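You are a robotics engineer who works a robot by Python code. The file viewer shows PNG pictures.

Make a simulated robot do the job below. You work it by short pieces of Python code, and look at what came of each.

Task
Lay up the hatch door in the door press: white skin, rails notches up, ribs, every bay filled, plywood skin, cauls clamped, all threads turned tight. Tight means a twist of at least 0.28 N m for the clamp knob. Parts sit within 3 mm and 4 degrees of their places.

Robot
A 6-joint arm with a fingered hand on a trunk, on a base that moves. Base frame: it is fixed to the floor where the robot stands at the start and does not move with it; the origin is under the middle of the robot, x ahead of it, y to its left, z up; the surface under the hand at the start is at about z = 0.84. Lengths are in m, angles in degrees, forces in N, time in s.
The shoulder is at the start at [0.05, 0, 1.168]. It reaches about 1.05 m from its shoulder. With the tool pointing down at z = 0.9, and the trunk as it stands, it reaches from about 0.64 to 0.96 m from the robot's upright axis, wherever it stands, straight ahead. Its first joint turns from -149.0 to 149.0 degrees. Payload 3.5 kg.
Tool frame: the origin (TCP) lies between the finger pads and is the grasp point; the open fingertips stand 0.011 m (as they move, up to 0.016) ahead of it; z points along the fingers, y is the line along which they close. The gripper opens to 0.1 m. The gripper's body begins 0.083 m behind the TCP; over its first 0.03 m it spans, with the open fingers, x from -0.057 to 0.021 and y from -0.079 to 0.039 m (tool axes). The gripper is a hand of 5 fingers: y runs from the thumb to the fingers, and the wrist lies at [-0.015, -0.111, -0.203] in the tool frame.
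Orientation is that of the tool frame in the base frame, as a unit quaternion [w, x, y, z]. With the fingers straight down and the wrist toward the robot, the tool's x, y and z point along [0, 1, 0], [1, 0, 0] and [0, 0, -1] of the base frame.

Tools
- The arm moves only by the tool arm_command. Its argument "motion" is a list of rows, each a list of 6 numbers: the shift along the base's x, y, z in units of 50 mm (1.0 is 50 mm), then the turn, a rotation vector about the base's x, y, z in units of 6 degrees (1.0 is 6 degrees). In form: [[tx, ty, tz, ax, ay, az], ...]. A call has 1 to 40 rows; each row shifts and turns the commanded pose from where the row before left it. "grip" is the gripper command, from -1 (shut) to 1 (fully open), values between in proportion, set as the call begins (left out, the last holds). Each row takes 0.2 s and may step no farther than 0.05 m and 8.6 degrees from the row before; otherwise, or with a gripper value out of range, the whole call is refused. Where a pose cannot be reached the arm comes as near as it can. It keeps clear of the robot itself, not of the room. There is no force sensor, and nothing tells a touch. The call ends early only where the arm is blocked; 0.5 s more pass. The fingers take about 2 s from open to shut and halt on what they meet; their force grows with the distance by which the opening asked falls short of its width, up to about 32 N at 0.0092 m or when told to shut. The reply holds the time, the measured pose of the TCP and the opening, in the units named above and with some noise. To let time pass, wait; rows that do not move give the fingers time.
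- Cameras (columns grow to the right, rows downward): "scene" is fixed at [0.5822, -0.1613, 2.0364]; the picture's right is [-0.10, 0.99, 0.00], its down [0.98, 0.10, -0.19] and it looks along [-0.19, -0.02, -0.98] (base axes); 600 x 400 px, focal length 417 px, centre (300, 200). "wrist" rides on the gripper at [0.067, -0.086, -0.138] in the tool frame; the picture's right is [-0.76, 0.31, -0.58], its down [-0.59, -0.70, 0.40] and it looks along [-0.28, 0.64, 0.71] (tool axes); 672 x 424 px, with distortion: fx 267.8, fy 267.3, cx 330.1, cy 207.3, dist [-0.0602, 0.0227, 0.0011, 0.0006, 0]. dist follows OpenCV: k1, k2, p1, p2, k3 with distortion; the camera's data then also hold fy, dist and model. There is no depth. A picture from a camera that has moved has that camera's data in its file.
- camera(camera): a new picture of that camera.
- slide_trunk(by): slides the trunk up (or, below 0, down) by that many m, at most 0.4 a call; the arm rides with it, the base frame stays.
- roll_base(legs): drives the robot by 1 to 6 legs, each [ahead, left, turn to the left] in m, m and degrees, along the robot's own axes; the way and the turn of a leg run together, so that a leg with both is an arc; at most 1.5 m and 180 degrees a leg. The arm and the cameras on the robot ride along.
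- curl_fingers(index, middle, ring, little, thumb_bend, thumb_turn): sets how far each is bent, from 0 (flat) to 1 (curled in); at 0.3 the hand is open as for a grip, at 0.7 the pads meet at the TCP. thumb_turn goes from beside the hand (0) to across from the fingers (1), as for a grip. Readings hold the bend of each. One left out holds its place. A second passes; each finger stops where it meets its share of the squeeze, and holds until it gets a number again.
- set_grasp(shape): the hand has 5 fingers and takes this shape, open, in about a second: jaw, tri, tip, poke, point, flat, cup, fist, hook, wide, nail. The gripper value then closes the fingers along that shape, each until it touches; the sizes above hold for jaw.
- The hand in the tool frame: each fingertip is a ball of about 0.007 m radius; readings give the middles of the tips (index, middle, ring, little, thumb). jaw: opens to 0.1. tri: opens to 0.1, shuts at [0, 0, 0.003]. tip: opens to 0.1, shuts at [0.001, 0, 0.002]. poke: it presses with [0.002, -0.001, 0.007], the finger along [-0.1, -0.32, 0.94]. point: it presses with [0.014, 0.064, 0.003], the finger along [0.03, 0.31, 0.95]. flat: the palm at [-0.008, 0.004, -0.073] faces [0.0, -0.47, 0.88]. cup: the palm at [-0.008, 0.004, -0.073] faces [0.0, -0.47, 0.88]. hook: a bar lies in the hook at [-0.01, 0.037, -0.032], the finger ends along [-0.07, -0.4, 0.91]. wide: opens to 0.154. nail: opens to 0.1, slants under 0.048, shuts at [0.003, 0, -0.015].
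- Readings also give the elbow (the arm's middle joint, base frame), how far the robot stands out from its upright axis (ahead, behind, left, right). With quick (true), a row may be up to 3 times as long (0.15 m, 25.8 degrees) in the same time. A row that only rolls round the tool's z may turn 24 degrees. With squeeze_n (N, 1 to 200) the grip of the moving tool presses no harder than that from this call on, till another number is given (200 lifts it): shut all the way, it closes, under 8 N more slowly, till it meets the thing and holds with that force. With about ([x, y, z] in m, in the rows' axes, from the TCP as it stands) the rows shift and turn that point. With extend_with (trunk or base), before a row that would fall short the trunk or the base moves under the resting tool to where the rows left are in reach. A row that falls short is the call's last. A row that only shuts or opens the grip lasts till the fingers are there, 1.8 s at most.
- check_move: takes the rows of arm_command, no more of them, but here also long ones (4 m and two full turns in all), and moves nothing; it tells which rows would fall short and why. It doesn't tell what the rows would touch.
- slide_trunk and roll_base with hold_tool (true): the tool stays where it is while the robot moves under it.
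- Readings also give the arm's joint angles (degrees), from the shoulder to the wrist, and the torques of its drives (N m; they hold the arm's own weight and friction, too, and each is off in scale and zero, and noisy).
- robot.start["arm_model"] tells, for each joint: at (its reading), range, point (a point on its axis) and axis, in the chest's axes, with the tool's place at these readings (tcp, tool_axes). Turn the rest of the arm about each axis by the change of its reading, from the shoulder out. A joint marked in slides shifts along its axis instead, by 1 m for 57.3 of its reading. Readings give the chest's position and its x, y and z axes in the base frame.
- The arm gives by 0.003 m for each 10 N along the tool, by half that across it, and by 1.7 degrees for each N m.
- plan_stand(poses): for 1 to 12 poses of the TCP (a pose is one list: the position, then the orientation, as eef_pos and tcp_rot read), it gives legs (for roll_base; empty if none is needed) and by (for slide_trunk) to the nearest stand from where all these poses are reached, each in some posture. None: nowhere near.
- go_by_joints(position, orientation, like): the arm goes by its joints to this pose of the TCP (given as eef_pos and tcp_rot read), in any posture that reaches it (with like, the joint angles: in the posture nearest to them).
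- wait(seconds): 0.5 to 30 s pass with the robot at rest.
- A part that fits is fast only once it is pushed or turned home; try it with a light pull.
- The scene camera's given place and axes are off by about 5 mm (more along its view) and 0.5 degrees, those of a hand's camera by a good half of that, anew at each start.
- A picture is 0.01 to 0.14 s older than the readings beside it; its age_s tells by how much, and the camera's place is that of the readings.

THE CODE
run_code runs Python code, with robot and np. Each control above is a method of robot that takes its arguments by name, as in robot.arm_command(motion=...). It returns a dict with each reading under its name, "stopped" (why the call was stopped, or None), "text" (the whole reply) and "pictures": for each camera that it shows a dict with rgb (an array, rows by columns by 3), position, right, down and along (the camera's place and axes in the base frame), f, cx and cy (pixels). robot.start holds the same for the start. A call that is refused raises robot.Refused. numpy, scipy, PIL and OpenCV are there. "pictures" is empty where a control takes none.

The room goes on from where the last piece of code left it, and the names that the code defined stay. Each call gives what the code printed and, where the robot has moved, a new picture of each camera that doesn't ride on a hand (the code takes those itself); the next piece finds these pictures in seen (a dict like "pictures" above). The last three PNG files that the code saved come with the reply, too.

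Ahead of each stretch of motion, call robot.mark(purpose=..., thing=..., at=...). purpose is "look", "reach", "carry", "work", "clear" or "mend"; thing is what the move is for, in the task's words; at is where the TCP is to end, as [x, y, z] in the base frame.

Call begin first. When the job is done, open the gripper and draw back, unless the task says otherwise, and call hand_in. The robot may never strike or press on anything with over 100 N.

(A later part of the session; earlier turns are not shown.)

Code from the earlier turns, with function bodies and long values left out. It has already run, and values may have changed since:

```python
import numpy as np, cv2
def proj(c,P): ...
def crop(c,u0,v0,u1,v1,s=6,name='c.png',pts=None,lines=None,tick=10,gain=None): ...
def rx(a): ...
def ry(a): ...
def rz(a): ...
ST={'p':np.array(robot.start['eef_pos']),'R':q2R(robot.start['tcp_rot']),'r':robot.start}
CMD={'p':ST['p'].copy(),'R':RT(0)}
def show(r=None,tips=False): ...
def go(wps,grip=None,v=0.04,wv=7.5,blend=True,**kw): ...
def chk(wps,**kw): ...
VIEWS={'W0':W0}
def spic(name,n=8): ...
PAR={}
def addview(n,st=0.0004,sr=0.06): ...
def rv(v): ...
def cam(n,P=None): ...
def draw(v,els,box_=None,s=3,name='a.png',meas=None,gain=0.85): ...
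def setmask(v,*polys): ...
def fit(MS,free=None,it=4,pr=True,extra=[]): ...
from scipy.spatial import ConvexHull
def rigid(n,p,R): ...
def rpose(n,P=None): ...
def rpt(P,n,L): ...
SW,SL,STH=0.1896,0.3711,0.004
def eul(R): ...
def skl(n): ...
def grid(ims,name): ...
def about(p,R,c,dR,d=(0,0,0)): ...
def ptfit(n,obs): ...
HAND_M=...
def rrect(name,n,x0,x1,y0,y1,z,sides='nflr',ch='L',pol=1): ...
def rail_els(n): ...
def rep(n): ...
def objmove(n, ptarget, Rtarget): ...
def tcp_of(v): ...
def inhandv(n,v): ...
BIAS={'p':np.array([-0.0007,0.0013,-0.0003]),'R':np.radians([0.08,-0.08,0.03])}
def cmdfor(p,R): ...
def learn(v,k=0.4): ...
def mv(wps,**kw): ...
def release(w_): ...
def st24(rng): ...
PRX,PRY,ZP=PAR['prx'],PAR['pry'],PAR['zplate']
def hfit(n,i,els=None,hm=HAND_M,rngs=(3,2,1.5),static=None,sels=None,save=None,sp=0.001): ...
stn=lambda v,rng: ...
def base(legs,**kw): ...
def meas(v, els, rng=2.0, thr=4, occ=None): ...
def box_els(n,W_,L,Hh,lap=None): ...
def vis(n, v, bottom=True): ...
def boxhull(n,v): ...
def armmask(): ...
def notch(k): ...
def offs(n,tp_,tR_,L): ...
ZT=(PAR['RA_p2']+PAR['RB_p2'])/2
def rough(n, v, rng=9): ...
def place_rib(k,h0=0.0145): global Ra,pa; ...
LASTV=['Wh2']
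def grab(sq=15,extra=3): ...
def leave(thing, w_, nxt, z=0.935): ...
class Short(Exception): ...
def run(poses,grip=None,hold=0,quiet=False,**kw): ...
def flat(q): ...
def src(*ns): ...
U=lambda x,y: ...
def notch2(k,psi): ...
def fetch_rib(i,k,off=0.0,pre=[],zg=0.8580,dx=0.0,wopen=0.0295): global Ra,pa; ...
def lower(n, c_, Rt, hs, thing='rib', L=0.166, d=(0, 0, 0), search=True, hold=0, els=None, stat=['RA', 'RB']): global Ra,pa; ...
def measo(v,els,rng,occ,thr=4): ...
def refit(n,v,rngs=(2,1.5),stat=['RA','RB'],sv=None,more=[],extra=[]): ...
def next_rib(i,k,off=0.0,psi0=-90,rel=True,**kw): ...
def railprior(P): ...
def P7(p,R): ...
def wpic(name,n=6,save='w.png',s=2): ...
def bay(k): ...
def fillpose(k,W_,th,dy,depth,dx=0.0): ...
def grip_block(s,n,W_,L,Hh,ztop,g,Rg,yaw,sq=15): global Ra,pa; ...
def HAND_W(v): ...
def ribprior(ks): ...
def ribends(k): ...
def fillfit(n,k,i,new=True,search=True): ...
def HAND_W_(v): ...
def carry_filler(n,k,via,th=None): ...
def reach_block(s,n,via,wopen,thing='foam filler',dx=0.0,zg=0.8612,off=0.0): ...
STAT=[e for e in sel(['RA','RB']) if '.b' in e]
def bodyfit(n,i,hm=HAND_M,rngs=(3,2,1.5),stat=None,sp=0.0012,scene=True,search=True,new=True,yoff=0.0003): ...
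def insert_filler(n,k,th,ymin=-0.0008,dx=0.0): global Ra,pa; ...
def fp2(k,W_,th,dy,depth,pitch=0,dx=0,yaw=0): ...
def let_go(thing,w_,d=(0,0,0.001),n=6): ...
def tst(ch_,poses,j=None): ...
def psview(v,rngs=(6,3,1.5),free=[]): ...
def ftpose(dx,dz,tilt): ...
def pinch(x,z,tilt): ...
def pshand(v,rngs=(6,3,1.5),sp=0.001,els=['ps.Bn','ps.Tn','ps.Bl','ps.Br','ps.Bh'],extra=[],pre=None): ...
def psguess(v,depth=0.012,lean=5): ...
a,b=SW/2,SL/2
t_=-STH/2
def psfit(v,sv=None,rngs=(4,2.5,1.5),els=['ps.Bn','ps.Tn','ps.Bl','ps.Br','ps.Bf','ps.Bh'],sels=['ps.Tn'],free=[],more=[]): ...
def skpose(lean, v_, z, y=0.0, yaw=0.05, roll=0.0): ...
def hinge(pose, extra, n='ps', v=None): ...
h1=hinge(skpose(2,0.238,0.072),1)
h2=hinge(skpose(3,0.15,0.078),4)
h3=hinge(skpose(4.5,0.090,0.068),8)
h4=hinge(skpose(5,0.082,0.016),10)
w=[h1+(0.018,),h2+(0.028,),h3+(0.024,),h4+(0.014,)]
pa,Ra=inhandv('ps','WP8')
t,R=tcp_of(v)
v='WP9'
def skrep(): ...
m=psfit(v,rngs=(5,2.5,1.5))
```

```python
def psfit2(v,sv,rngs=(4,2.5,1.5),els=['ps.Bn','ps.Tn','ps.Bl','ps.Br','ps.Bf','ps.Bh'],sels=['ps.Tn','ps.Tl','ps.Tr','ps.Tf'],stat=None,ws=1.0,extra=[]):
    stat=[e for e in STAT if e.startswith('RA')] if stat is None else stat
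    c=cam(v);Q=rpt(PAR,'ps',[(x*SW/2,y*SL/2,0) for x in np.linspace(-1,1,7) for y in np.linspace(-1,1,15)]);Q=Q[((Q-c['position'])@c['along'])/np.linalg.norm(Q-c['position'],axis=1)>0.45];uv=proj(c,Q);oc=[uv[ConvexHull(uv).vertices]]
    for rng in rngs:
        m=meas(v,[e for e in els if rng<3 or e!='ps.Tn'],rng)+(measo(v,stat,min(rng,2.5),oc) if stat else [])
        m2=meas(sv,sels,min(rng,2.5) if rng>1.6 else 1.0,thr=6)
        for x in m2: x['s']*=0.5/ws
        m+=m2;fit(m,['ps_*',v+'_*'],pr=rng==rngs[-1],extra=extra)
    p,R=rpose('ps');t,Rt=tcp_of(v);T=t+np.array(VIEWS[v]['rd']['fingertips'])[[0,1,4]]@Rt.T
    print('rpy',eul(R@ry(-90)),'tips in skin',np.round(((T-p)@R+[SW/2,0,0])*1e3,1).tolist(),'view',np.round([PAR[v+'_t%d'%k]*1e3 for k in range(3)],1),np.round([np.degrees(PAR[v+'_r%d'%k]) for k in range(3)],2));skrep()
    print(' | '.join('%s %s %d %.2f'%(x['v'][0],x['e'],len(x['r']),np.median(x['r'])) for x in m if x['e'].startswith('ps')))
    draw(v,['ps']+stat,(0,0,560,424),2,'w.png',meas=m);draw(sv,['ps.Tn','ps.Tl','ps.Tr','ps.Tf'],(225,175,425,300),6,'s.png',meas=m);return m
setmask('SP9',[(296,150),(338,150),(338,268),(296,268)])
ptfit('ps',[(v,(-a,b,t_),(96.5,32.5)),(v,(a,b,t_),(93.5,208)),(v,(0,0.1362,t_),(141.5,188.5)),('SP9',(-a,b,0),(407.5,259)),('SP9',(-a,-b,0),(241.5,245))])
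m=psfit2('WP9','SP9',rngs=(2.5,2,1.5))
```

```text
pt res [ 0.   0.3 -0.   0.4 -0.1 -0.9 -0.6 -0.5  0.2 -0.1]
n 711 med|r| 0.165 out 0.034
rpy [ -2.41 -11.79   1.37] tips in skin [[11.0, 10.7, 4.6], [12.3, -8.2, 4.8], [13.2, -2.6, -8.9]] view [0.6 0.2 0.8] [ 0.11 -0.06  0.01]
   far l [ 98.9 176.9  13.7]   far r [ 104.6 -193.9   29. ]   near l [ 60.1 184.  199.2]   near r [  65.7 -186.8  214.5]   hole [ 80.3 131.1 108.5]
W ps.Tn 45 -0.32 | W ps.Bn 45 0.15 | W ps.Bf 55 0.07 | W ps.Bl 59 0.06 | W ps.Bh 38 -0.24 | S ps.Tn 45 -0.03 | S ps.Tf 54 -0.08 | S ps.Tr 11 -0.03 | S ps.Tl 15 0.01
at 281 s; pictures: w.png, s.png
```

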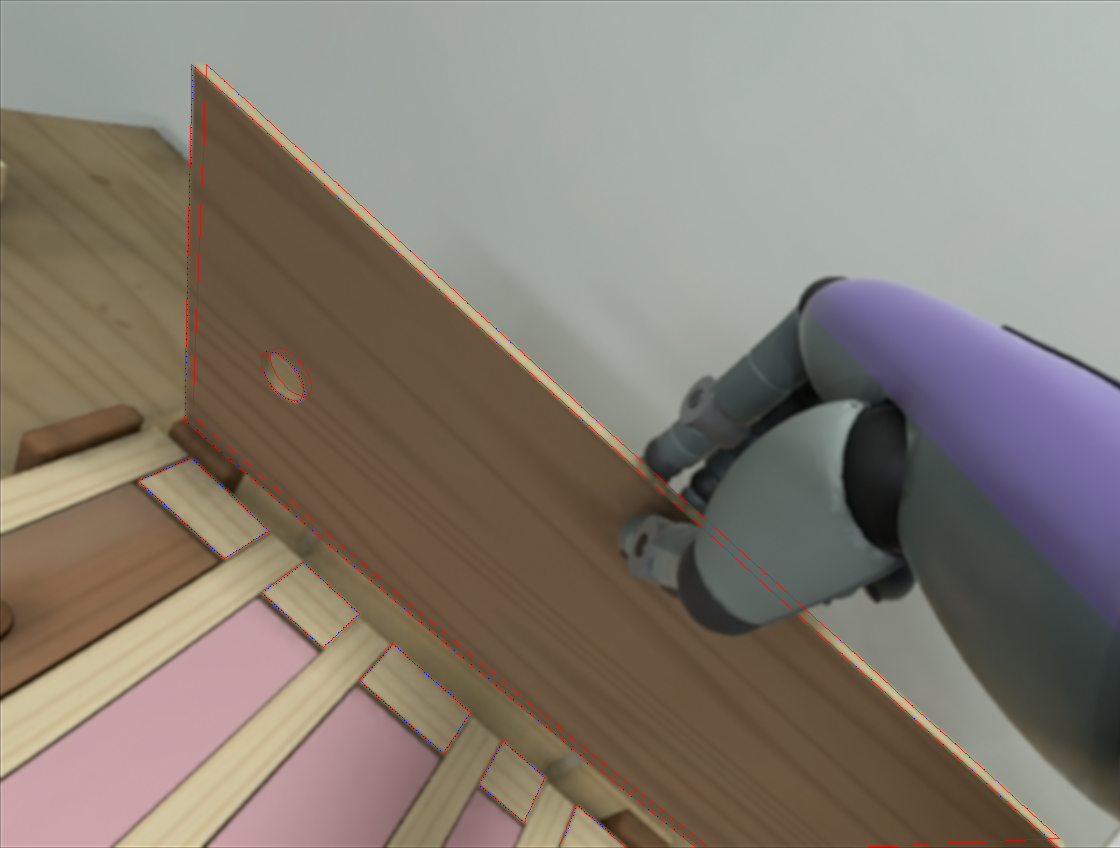

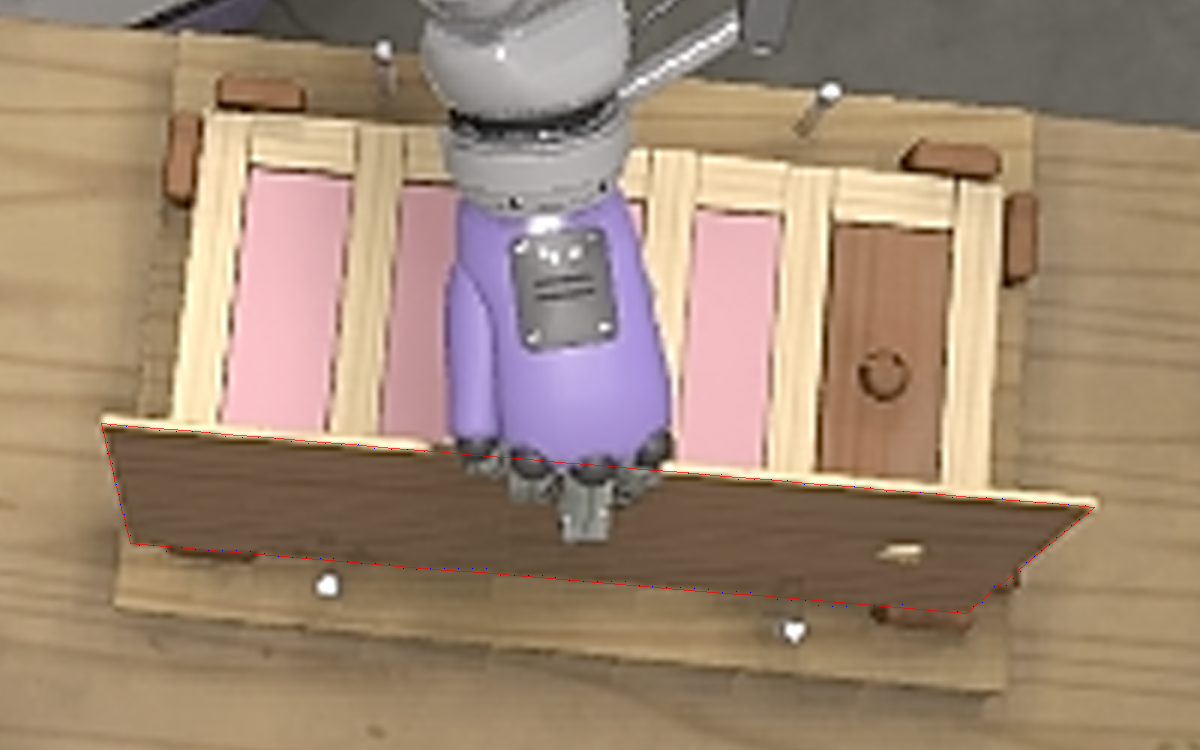

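```python
LC=np.array([SW/2,SL/2,-STH/2])
def cornerpose(R,v_,y,z): return np.array([PRX+v_,PRY+y,ZT+z])-R@LC,R
p,R=rpose('ps');Rn=rz(0.05-eul(R@ry(-90))[2])@R
e=R@[0,1,0];Rn=rz(np.degrees(np.arctan2(e[0],e[1]))+0.05)@R
t=objmove('ps',*cornerpose(Rn,0.083,0.1853,0.0125))
robot.mark(purpose='carry',thing='plywood skin',at=[float(x) for x in t[0]])
def pslook(i,dl=0,hold=None,**kw):
    v='WP%s'%i;sv='SP%s'%i;wpic(v,save=None);addview(v,0.0015,0.1);setmask(v,HAND_M);spic(sv)
    uv=proj(cam('S0'),ST['p'])[0];setmask(sv,*armmask(),[(uv[0]-24,uv[1]-60),(uv[0]+18,uv[1]-60),(uv[0]+18,uv[1]+14),(uv[0]-24,uv[1]+14)])
    LASTV[0]=v;return v,sv
pa,Ra=inhandv('ps','WP9')
go([t+(0.006,)],hold=3)
v,sv=pslook(10);rigid('ps',*cornerpose(Rn,0.083,0.1853,0.0125))
m=psfit2(v,sv,rngs=(7,4,2.5,1.5))
```

```text
t 283.0 p [0.4969, -0.0996, 1.0799] err mm [-1.6  0.4 -1.5] deg [-0.47  0.07  0.18] w 0.0024 stop None
  j [-48.1, 96.6, 0.0, 5.3, -38.9, -52.1, 46.2] tq [2.27, 19.79, 0.03, 2.43, -0.87, 1.06, -0.03] base [-0.0988, -0.577, 0.2] chest z 1.1671
n 628 med|r| 0.179 out 0.084
rpy [ -3.31 -10.89   2.12] tips in skin [[10.8, 11.2, 5.2], [13.3, -10.4, 5.6], [13.2, -1.8, -8.6]] view [0.2 0.4 0.5] [ 0.06 -0.05 -0.01]
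   far l [ 76.4 182.    8.5]   far r [  86.1 -188.4   29.5]   near l [ 40.3 191.6 194.3]   near r [  50.  -178.8  215.4]   hole [ 59.6 137.5 104.2]
W ps.Tn 44 -0.26 | W ps.Bn 47 0.28 | W ps.Bf 52 -0.13 | W ps.Bl 58 0.26 | W ps.Bh 41 -0.14 | S ps.Tn 43 -0.05 | S ps.Tf 60 0.16 | S ps.Tr 10 0.26 | S ps.Tl 17 -0.02
at 283 s; pictures: scene, w.png, s.png
```

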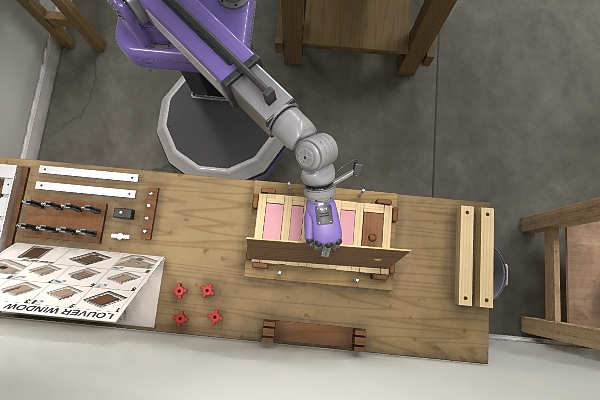

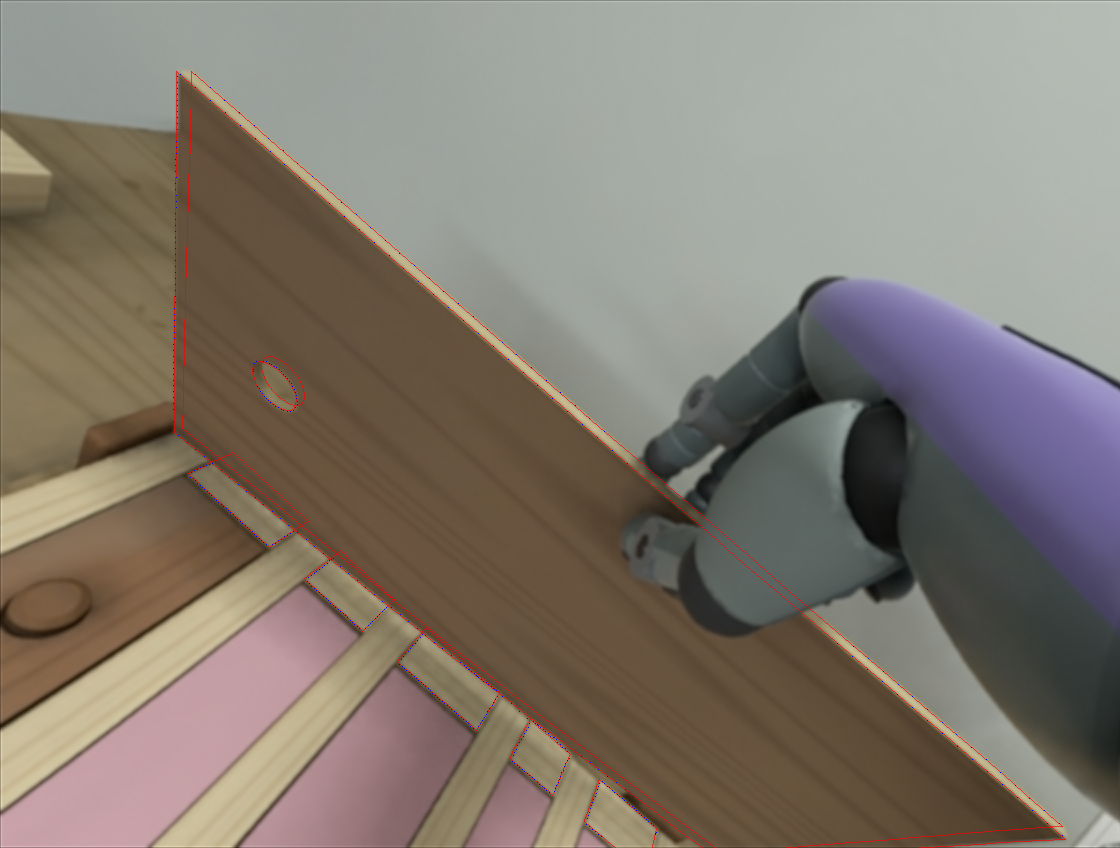

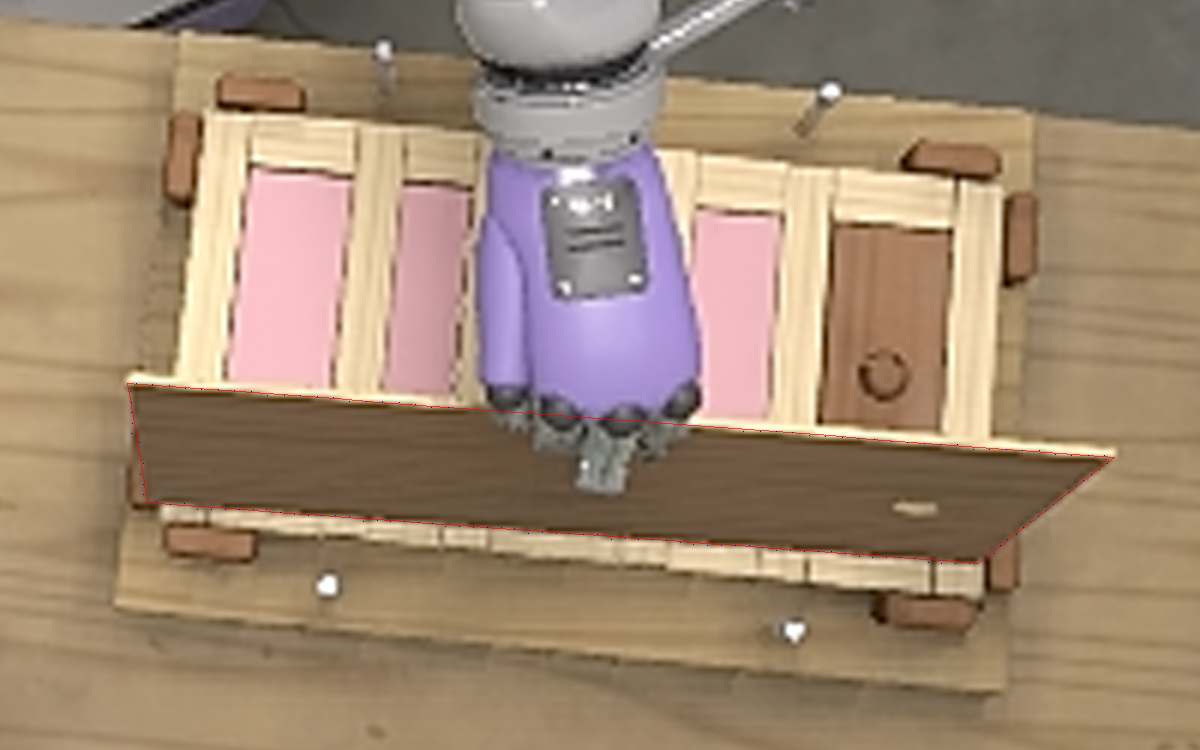

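```python
def Rsk(lean,roll,yaw=0.05): return rz(yaw)@rx(roll)@ry(90-lean)
S=[(Rsk(11,-3.25),0.082,0.1853,0.0045,0.003),(Rsk(11,-3.25),0.082,0.1861,-0.0003,0.003),(Rsk(11,-1.7),0.082,0.1861,-0.0006,0.003)]
w=[objmove('ps',*cornerpose(*s[:4]))+(s[4],) for s in S]
robot.mark(purpose='carry',thing='plywood skin',at=[float(x) for x in w[-1][0]])
go(w,wv=10,hold=0)
v,sv=pslook(11);rigid('ps',*cornerpose(*S[-1][:4]))
m=psfit2(v,sv,rngs=(7,4,2.5,1.5))
```

```text
t 284.9 p [0.4979, -0.099, 1.0659] err mm [-1.5  1.1 -1.7] deg [-0.46 -0.4   0.15] w 0.0051 stop None
  j [-48.3, 94.9, 0.0, 5.2, -41.0, -50.9, 50.4] tq [2.43, 20.03, -0.07, 2.05, -0.86, 1.04, -0.06] base [-0.0988, -0.577, 0.2] chest z 1.1671
n 340 med|r| 0.271 out 0.085
rpy [ -3.77 -10.58  -1.34] tips in skin [[13.5, 3.9, 3.4], [17.0, -15.7, 4.0], [17.8, -8.3, -9.1]] view [0.6 0.4 1.7] [ 0.11 -0.07  0.06]
   far l [ 87.1 186.8  -3.2]   far r [  74.  -183.3   20.7]   near l [ 52.7 200.1 182.7]   near r [  39.5 -170.   206.7]   hole [ 68.2 144.2  92.9]
W ps.Tn 8 -0.09 | W ps.Bn 5 0.35 | W ps.Bf 23 -0.31 | W ps.Br 12 0.23 | W ps.Bl 3 0.17 | W ps.Bh 6 -0.00 | S ps.Tn 41 -0.32 | S ps.Tf 56 0.19 | S ps.Tr 9 0.18 | S ps.Tl 11 -0.03
at 285 s; pictures: scene, w.png, s.png
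```

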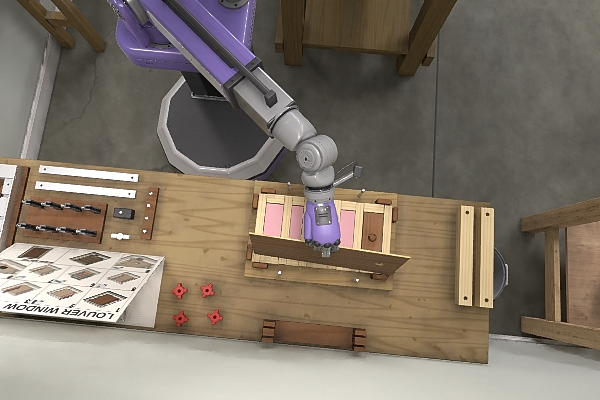

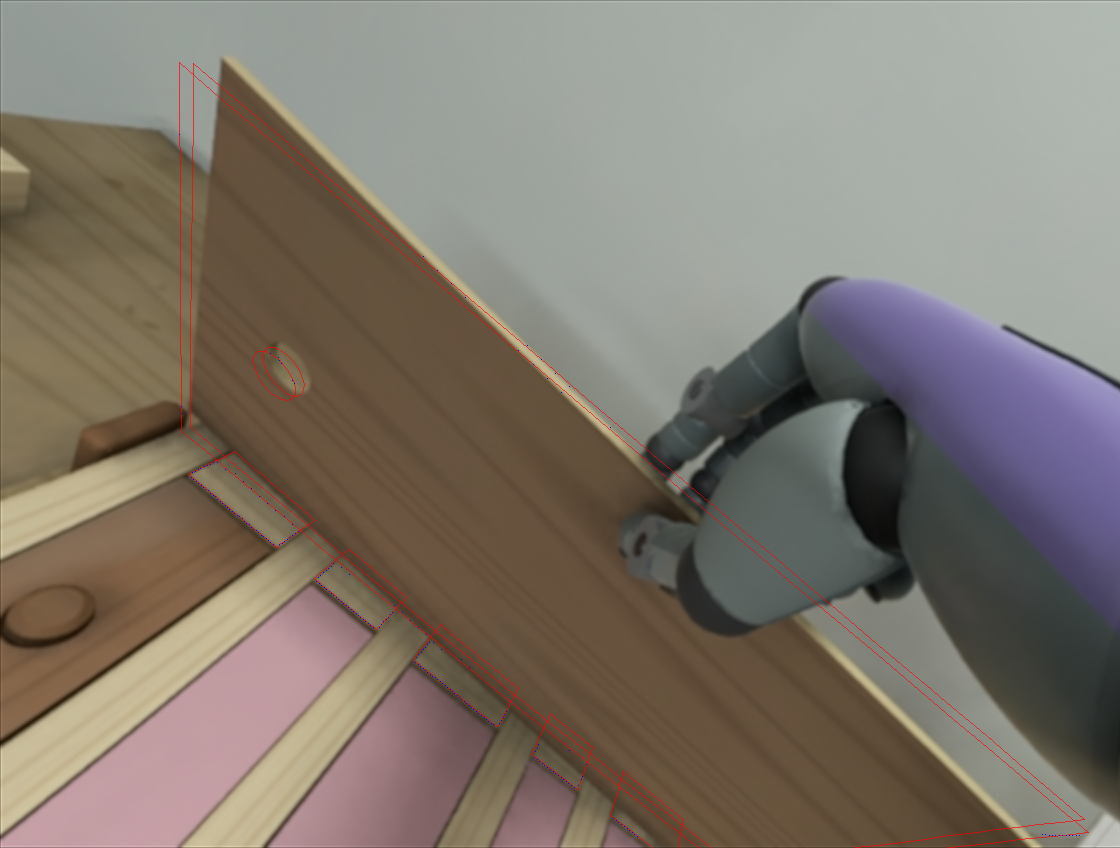

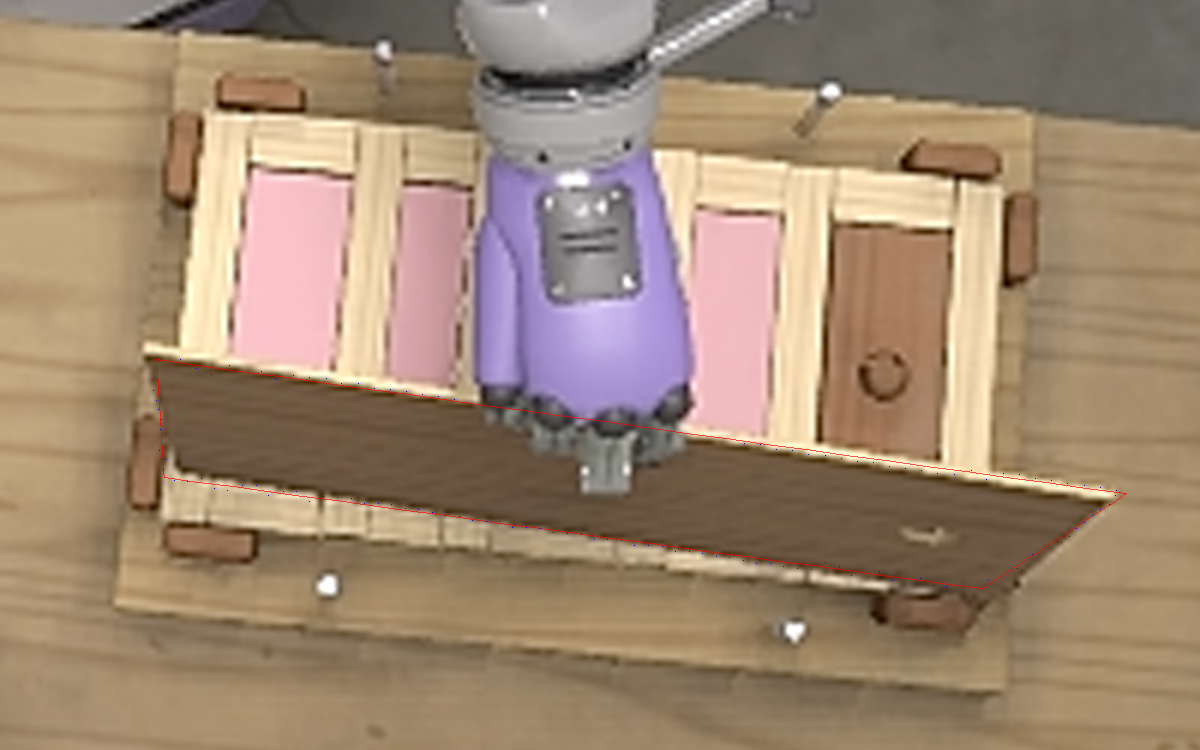

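```python
ptfit('ps',[(v,(-a,b,t_),(110.5,29.5)),(v,(a,b,t_),(95,207)),(v,(0,0.1362,t_),(144.5,184.5)),(sv,(-a,b,0),(411,257.3)),(sv,(-a,-b,0),(249,233)),(sv,(a,-b,-t_),(254,252.7))])
m=psfit2(v,sv,rngs=(3,2,1.5));print(ST['r']['fingertips'])
grid([[crop(VIEWS[v],60,170,150,260,s=7,name=None,gain=0.7),crop(VIEWS[sv],368,250,413,295,s=14,name=None)]],'a.png')
```

```text
pt res [-0.1  0.1 -0.2  0.1 -0.1 -0.4 -0.7  0.6 -0.3 -0.5 -0.4  0.5]
n 523 med|r| 0.142 out 0.021
rpy [  0.36 -10.83  -3.26] tips in skin [[9.9, 11.3, 4.2], [12.1, -8.4, 5.4], [13.3, -1.5, -7.9]] view [1.  0.6 1.9] [ 0.08 -0.    0.07]
   far l [ 91.6 191.5   5.7]   far r [  70.9 -179.     3.4]   near l [ 56.  192.4 191.9]   near r [  35.3 -178.2  189.6]   hole [ 71.1 142.7  98.5]
W ps.Tn 31 -0.35 | W ps.Bn 29 0.24 | W ps.Bf 58 -0.08 | W ps.Bl 57 0.11 | W ps.Bh 42 -0.03 | S ps.Tn 44 -0.04 | S ps.Tf 60 -0.02 | S ps.Tr 12 0.10 | S ps.Tl 15 -0.04
[[0.0085, 0.0087, 0.0018], [-0.011, 0.0048, 0.0025], [-0.022, -0.019, -0.0555], [-0.0315, -0.0172, -0.0636], [-0.001, -0.0065, 0.002]]
at 285 s; pictures: w.png, s.png, a.png
```

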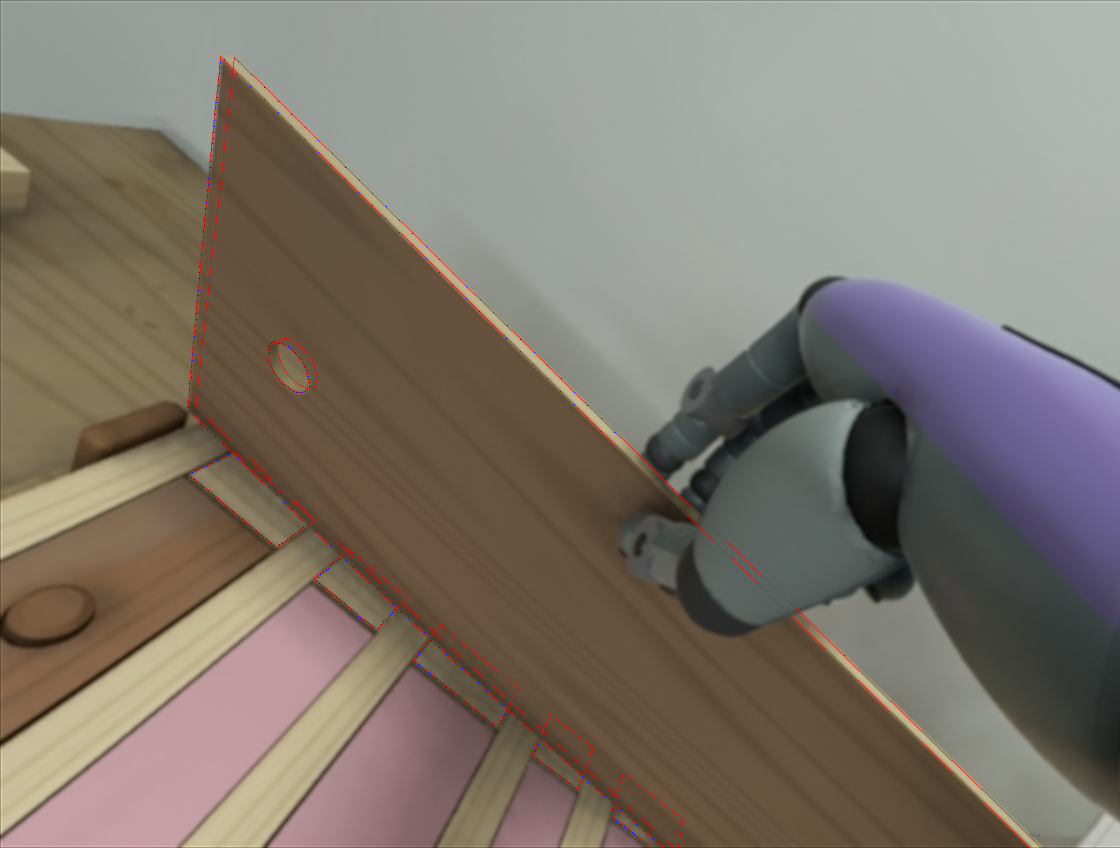

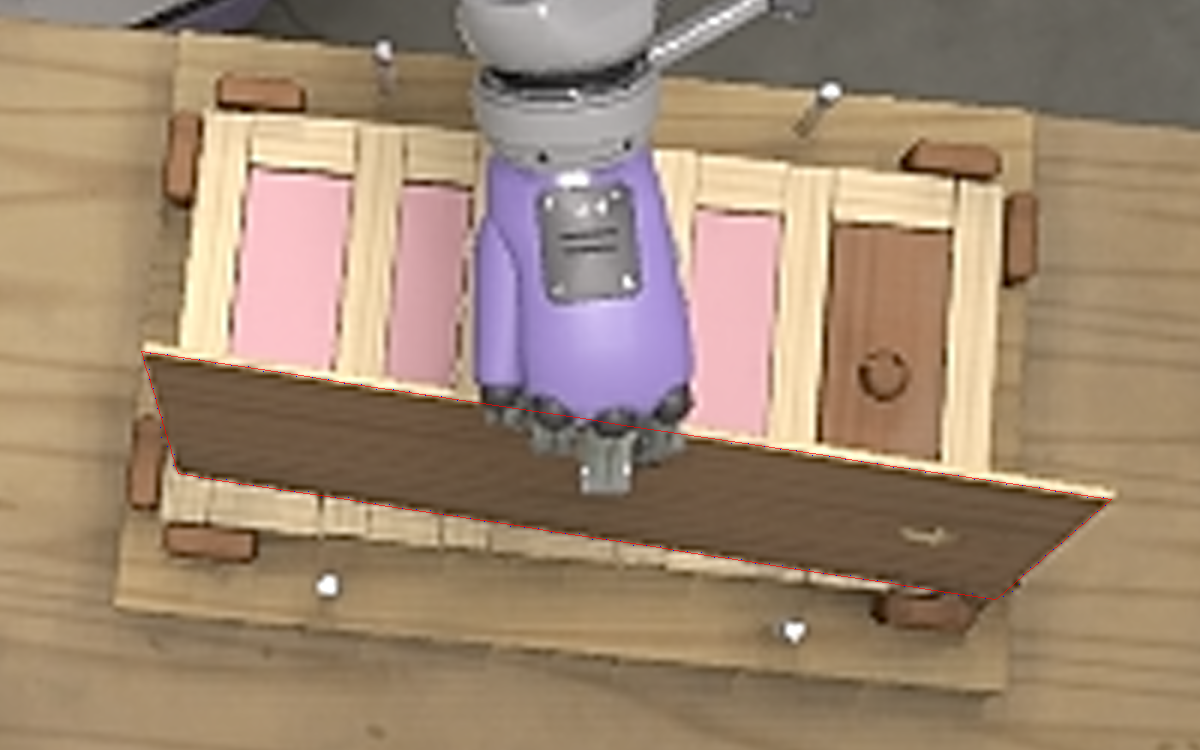

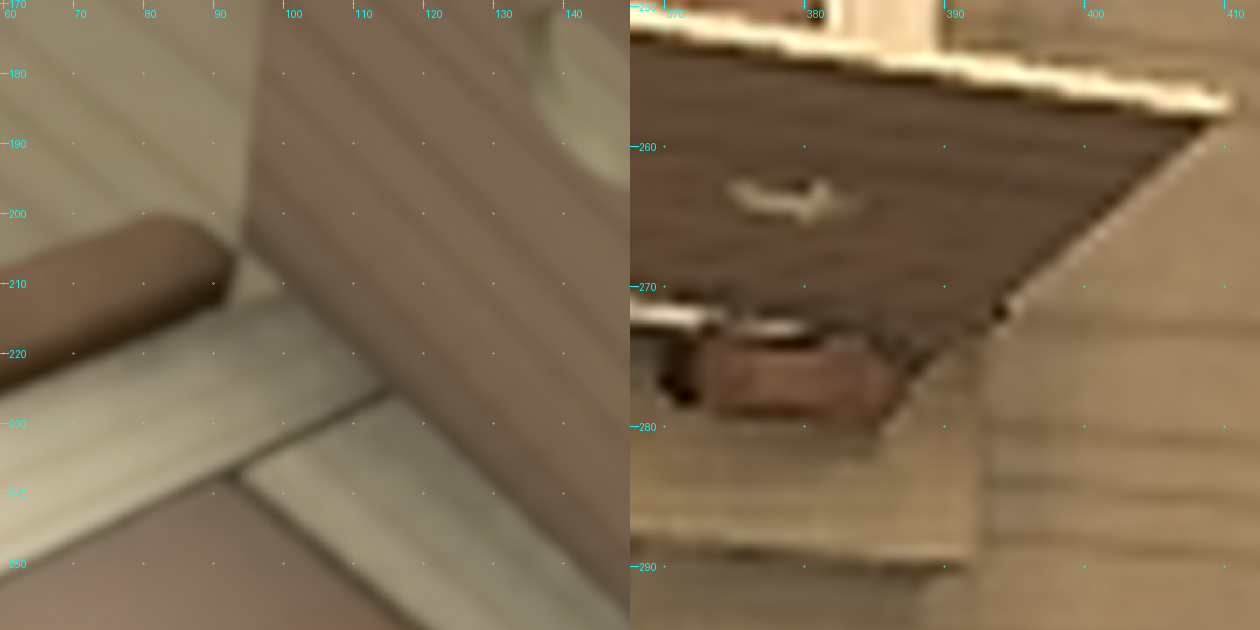

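```python
p,R=rpose('ps')
def midpose(R,v_,y,z): return np.array([PRX+v_,PRY+y,ZT+z])-R@np.array([SW/2,0,-STH/2]),R
S=[(Rsk(10.8,0.4,-3.2),0.081,0.003,0.0058,0.0025),(Rsk(10.8,0.3,-3.0),0.080,0.0,0.0050,0.0025),(Rsk(10.8,0.1,-1.2),0.080,0.0,0.0020,0.0025)]
w=[objmove('ps',*midpose(*s[:4]))+(s[4],) for s in S]
robot.mark(purpose='mend',thing='plywood skin',at=[float(x) for x in w[-1][0]])
go(w,wv=10,hold=0)
v,sv=pslook(12);rigid('ps',*midpose(*S[-1][:4]))
grid([[crop(VIEWS[v],0,0,672,424,s=2,name=None,gain=0.8,tick=50)]],'a.png')
m=psfit2(v,sv,rngs=(9,5,2.5,1.5))
```

```text
t 286.1 p [0.4962, -0.1057, 1.0652] err mm [-2.   1.   0.1] deg [-0.15 -0.25  0.08] w 0.0016 stop None
  j [-47.5, 94.9, 0.0, 4.7, -39.1, -49.3, 47.8] tq [2.45, 16.83, 0.08, 2.32, -0.31, 0.61, -0.11] base [-0.0988, -0.577, 0.2] chest z 1.1679
n 530 med|r| 0.147 out 0.009
rpy [  1.32 -10.9    1.31] tips in skin [[12.6, 9.0, 7.2], [13.2, -5.1, 6.0], [14.8, -0.9, -7.5]] view [ 0.8  1.2 -0.7] [0.07 0.11 0.04]
   far l [ 73.9 191.7   8. ]   far r [  84.  -179.1   -0.4]   near l [ 38.2 186.5 194.2]   near r [  48.3 -184.3  185.8]   hole [ 57.4 139.8 100. ]
W ps.Tn 45 -0.50 | W ps.Bn 46 0.14 | W ps.Bf 60 0.04 | W ps.Bl 57 0.15 | W ps.Bh 43 0.06 | S ps.Tn 43 -0.06 | S ps.Tf 59 -0.04 | S ps.Tr 12 0.23 | S ps.Tl 14 -0.04
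at 286 s; pictures: scene, a.png, w.png, s.png
```

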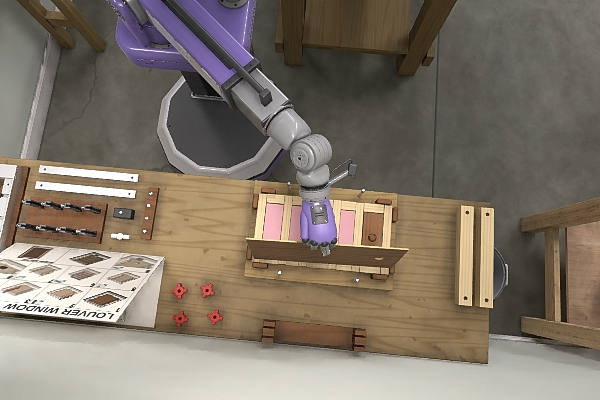

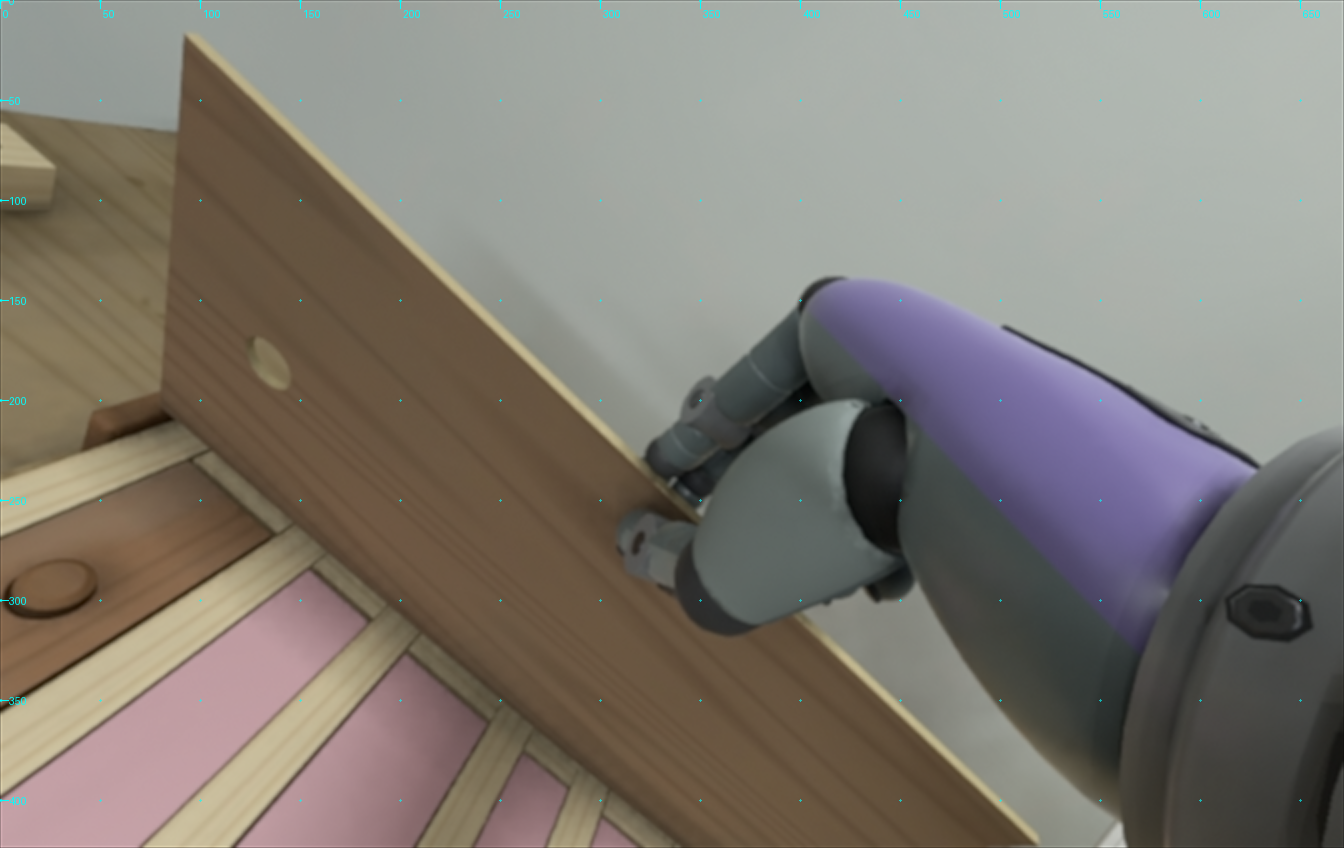

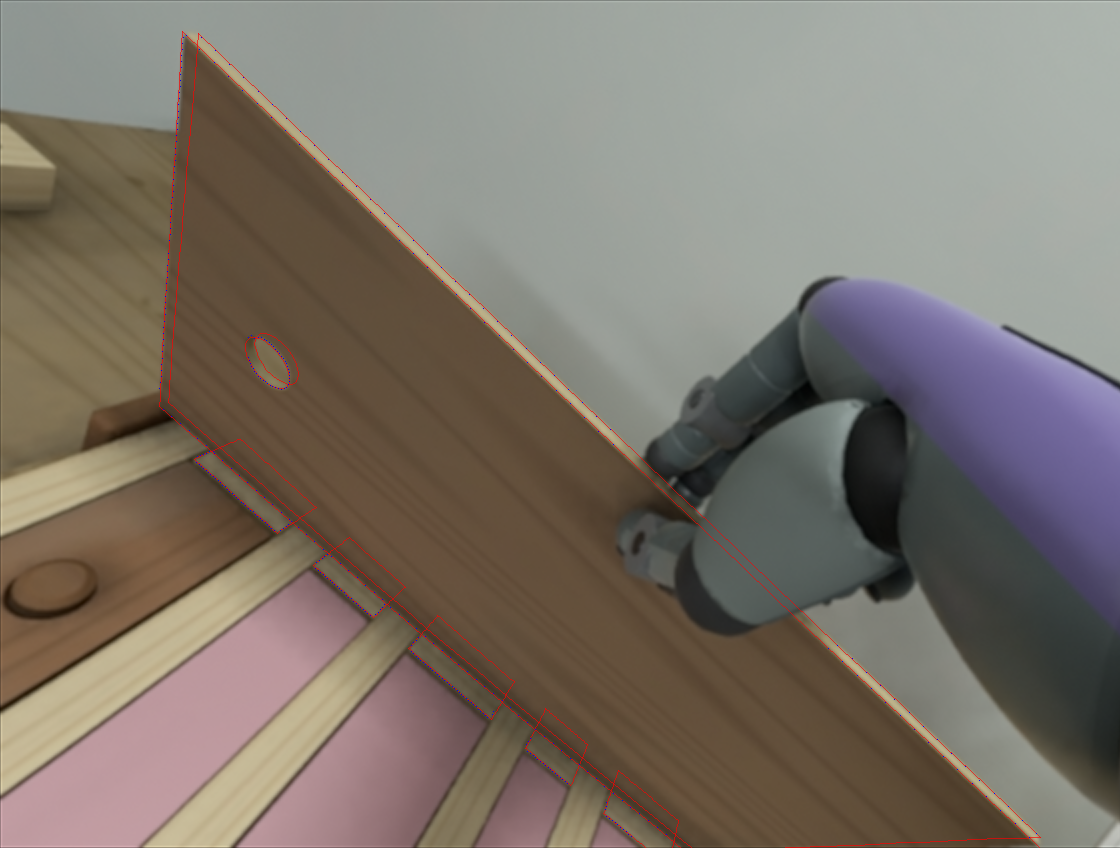

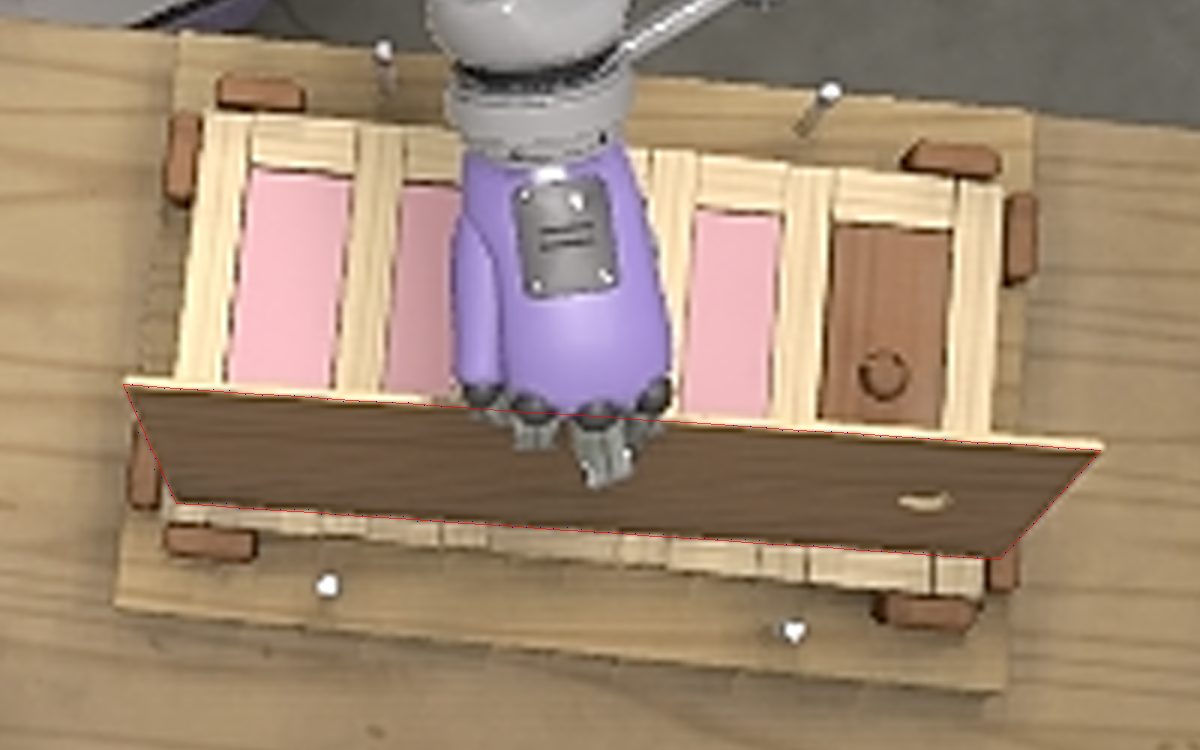

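```python
p,R=CMD['p'].copy(),CMD['R'].copy()
w=[(p+[0,-0.0005,0.0016],R,0.002),(p+[0,-0.0068,0.0016],R,0.002)]
robot.mark(purpose='mend',thing='plywood skin',at=[float(x) for x in w[-1][0]])
go(w,hold=1)
v,sv=pslook(13);p,R=rpose('ps');rigid('ps',p+[0,-0.006,0],R)
m=psfit2(v,sv,rngs=(9,5,2.5,1.5))
```

```text
t 287.3 p [0.4967, -0.1135, 1.0666] err mm [-1.5  0.  -0.1] deg [-0.3  -0.25 -0.03] w 0.0025 stop None
  j [-47.0, 95.1, 0.0, 4.4, -38.6, -49.1, 47.1] tq [2.59, 19.41, -0.13, 2.05, -0.73, 1.1, -0.08] base [-0.0988, -0.577, 0.2] chest z 1.1679
n 538 med|r| 0.133 out 0.017
rpy [  1.5  -11.33   2.23] tips in skin [[11.7, 8.7, 6.5], [12.0, -8.0, 6.8], [13.7, -2.1, -8.1]] view [0.1 0.6 0.1] [0.07 0.18 0.05]
   far l [ 73.  185.1  10.3]   far r [  89.4 -185.5    0.8]   near l [ 36.  178.7 196.1]   near r [  52.3 -191.9  186.6]   hole [ 56.7 132.6 101.9]
W ps.Tn 44 -0.47 | W ps.Bn 46 0.17 | W ps.Bf 60 0.08 | W ps.Br 3 0.02 | W ps.Bl 58 0.06 | W ps.Bh 44 -0.11 | S ps.Tn 44 0.01 | S ps.Tf 60 -0.10 | S ps.Tr 8 0.06 | S ps.Tl 13 -0.01
at 287 s; pictures: scene, w.png, s.png
```

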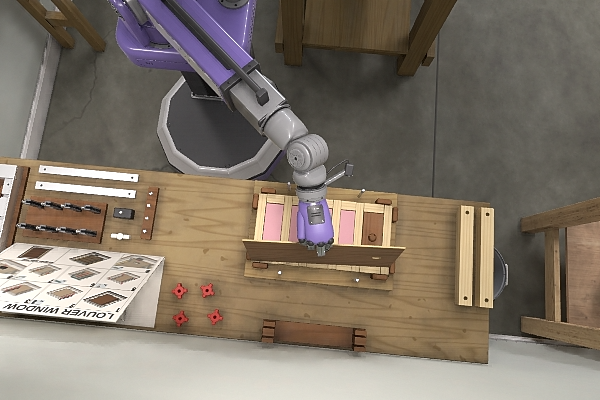

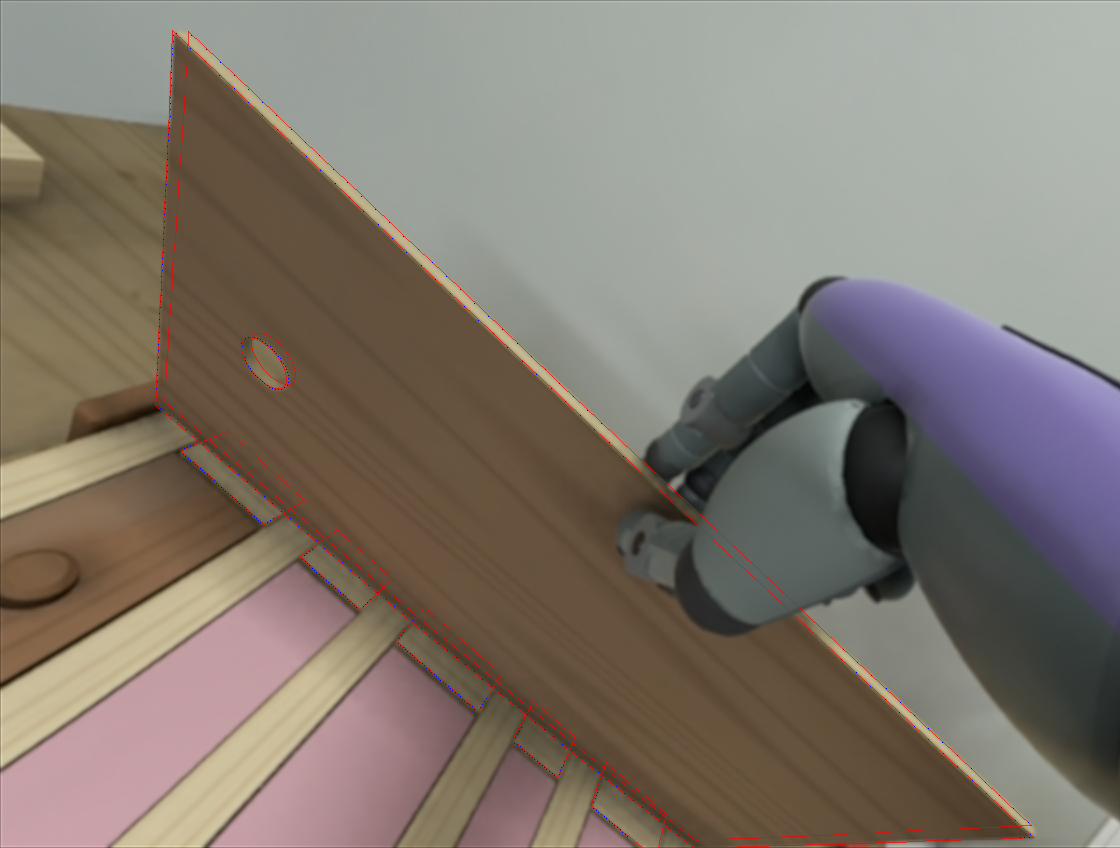

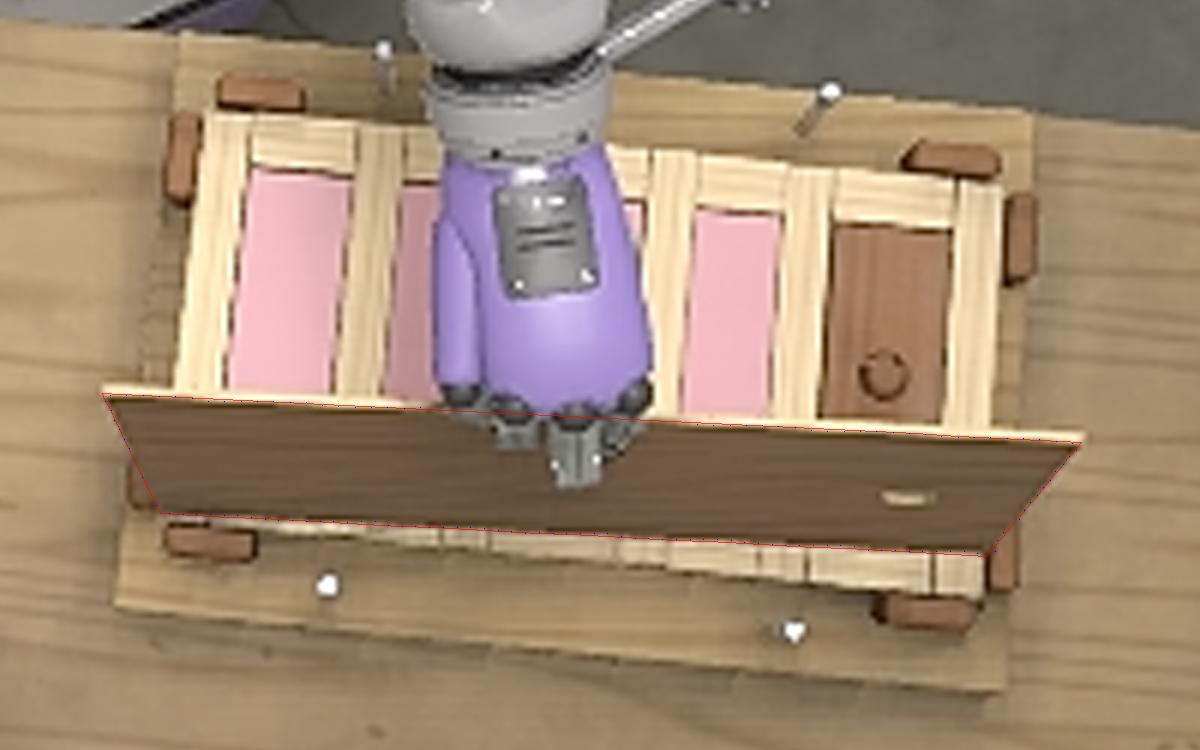

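```python
RC=np.array([SW/2,-SL/2,-STH/2])
def rcpose(R,v_,y,z): return np.array([PRX+v_,PRY+y,ZT+z])-R@RC,R
S=[(Rsk(11.5,0.7,2.0),0.0894,-0.1857,0.0005,0.002),(Rsk(12,0.1,1.0),0.0894,-0.1857,0.0004,0.002),(Rsk(12.5,0.0,0.6),0.0894,-0.1856,0.0001,0.002)]
w=[objmove('ps',*rcpose(*s[:4]))+(s[4],) for s in S]
robot.mark(purpose='carry',thing='plywood skin',at=[float(x) for x in w[-1][0]])
go(w,wv=10,hold=0)
v,sv=pslook(14);rigid('ps',*rcpose(*S[-1][:4]))
m=psfit2(v,sv,rngs=(9,5,2.5,1.5))
```

```text
t 288.7 p [0.4976, -0.1087, 1.0612] err mm [-3.1 -0.9  0.6] deg [-0.07  0.02  0.02] w 0.002 stop None
  j [-48.2, 94.3, 0.0, 4.9, -42.7, -50.7, 50.4] tq [1.71, 16.65, 0.05, 2.6, -0.5, 0.99, -0.03] base [-0.0988, -0.577, 0.2] chest z 1.1679
n 629 med|r| 0.156 out 0.037
rpy [  0.09 -12.14   2.16] tips in skin [[11.6, 8.1, 5.5], [12.3, -7.5, 6.8], [13.6, -2.7, -8.6]] view [ 1.3 -0.4  0.3] [-0.01  0.06  0.07]
   far l [ 77.8 186.5   0.7]   far r [ 9.190e+01 -1.844e+02  1.000e-01]   near l [ 38.  184.7 186. ]   near r [  52.1 -186.1  185.5]   hole [ 59.8 136.3  93.3]
W ps.Tn 44 -0.37 | W ps.Bn 46 0.18 | W ps.Bf 56 -0.07 | W ps.Br 59 0.03 | W ps.Bl 57 0.08 | W ps.Bh 42 -0.14 | S ps.Tn 44 -0.05 | S ps.Tf 60 -0.02 | S ps.Tr 12 0.07 | S ps.Tl 15 -0.10
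at 289 s; pictures: scene, w.png, s.png
```

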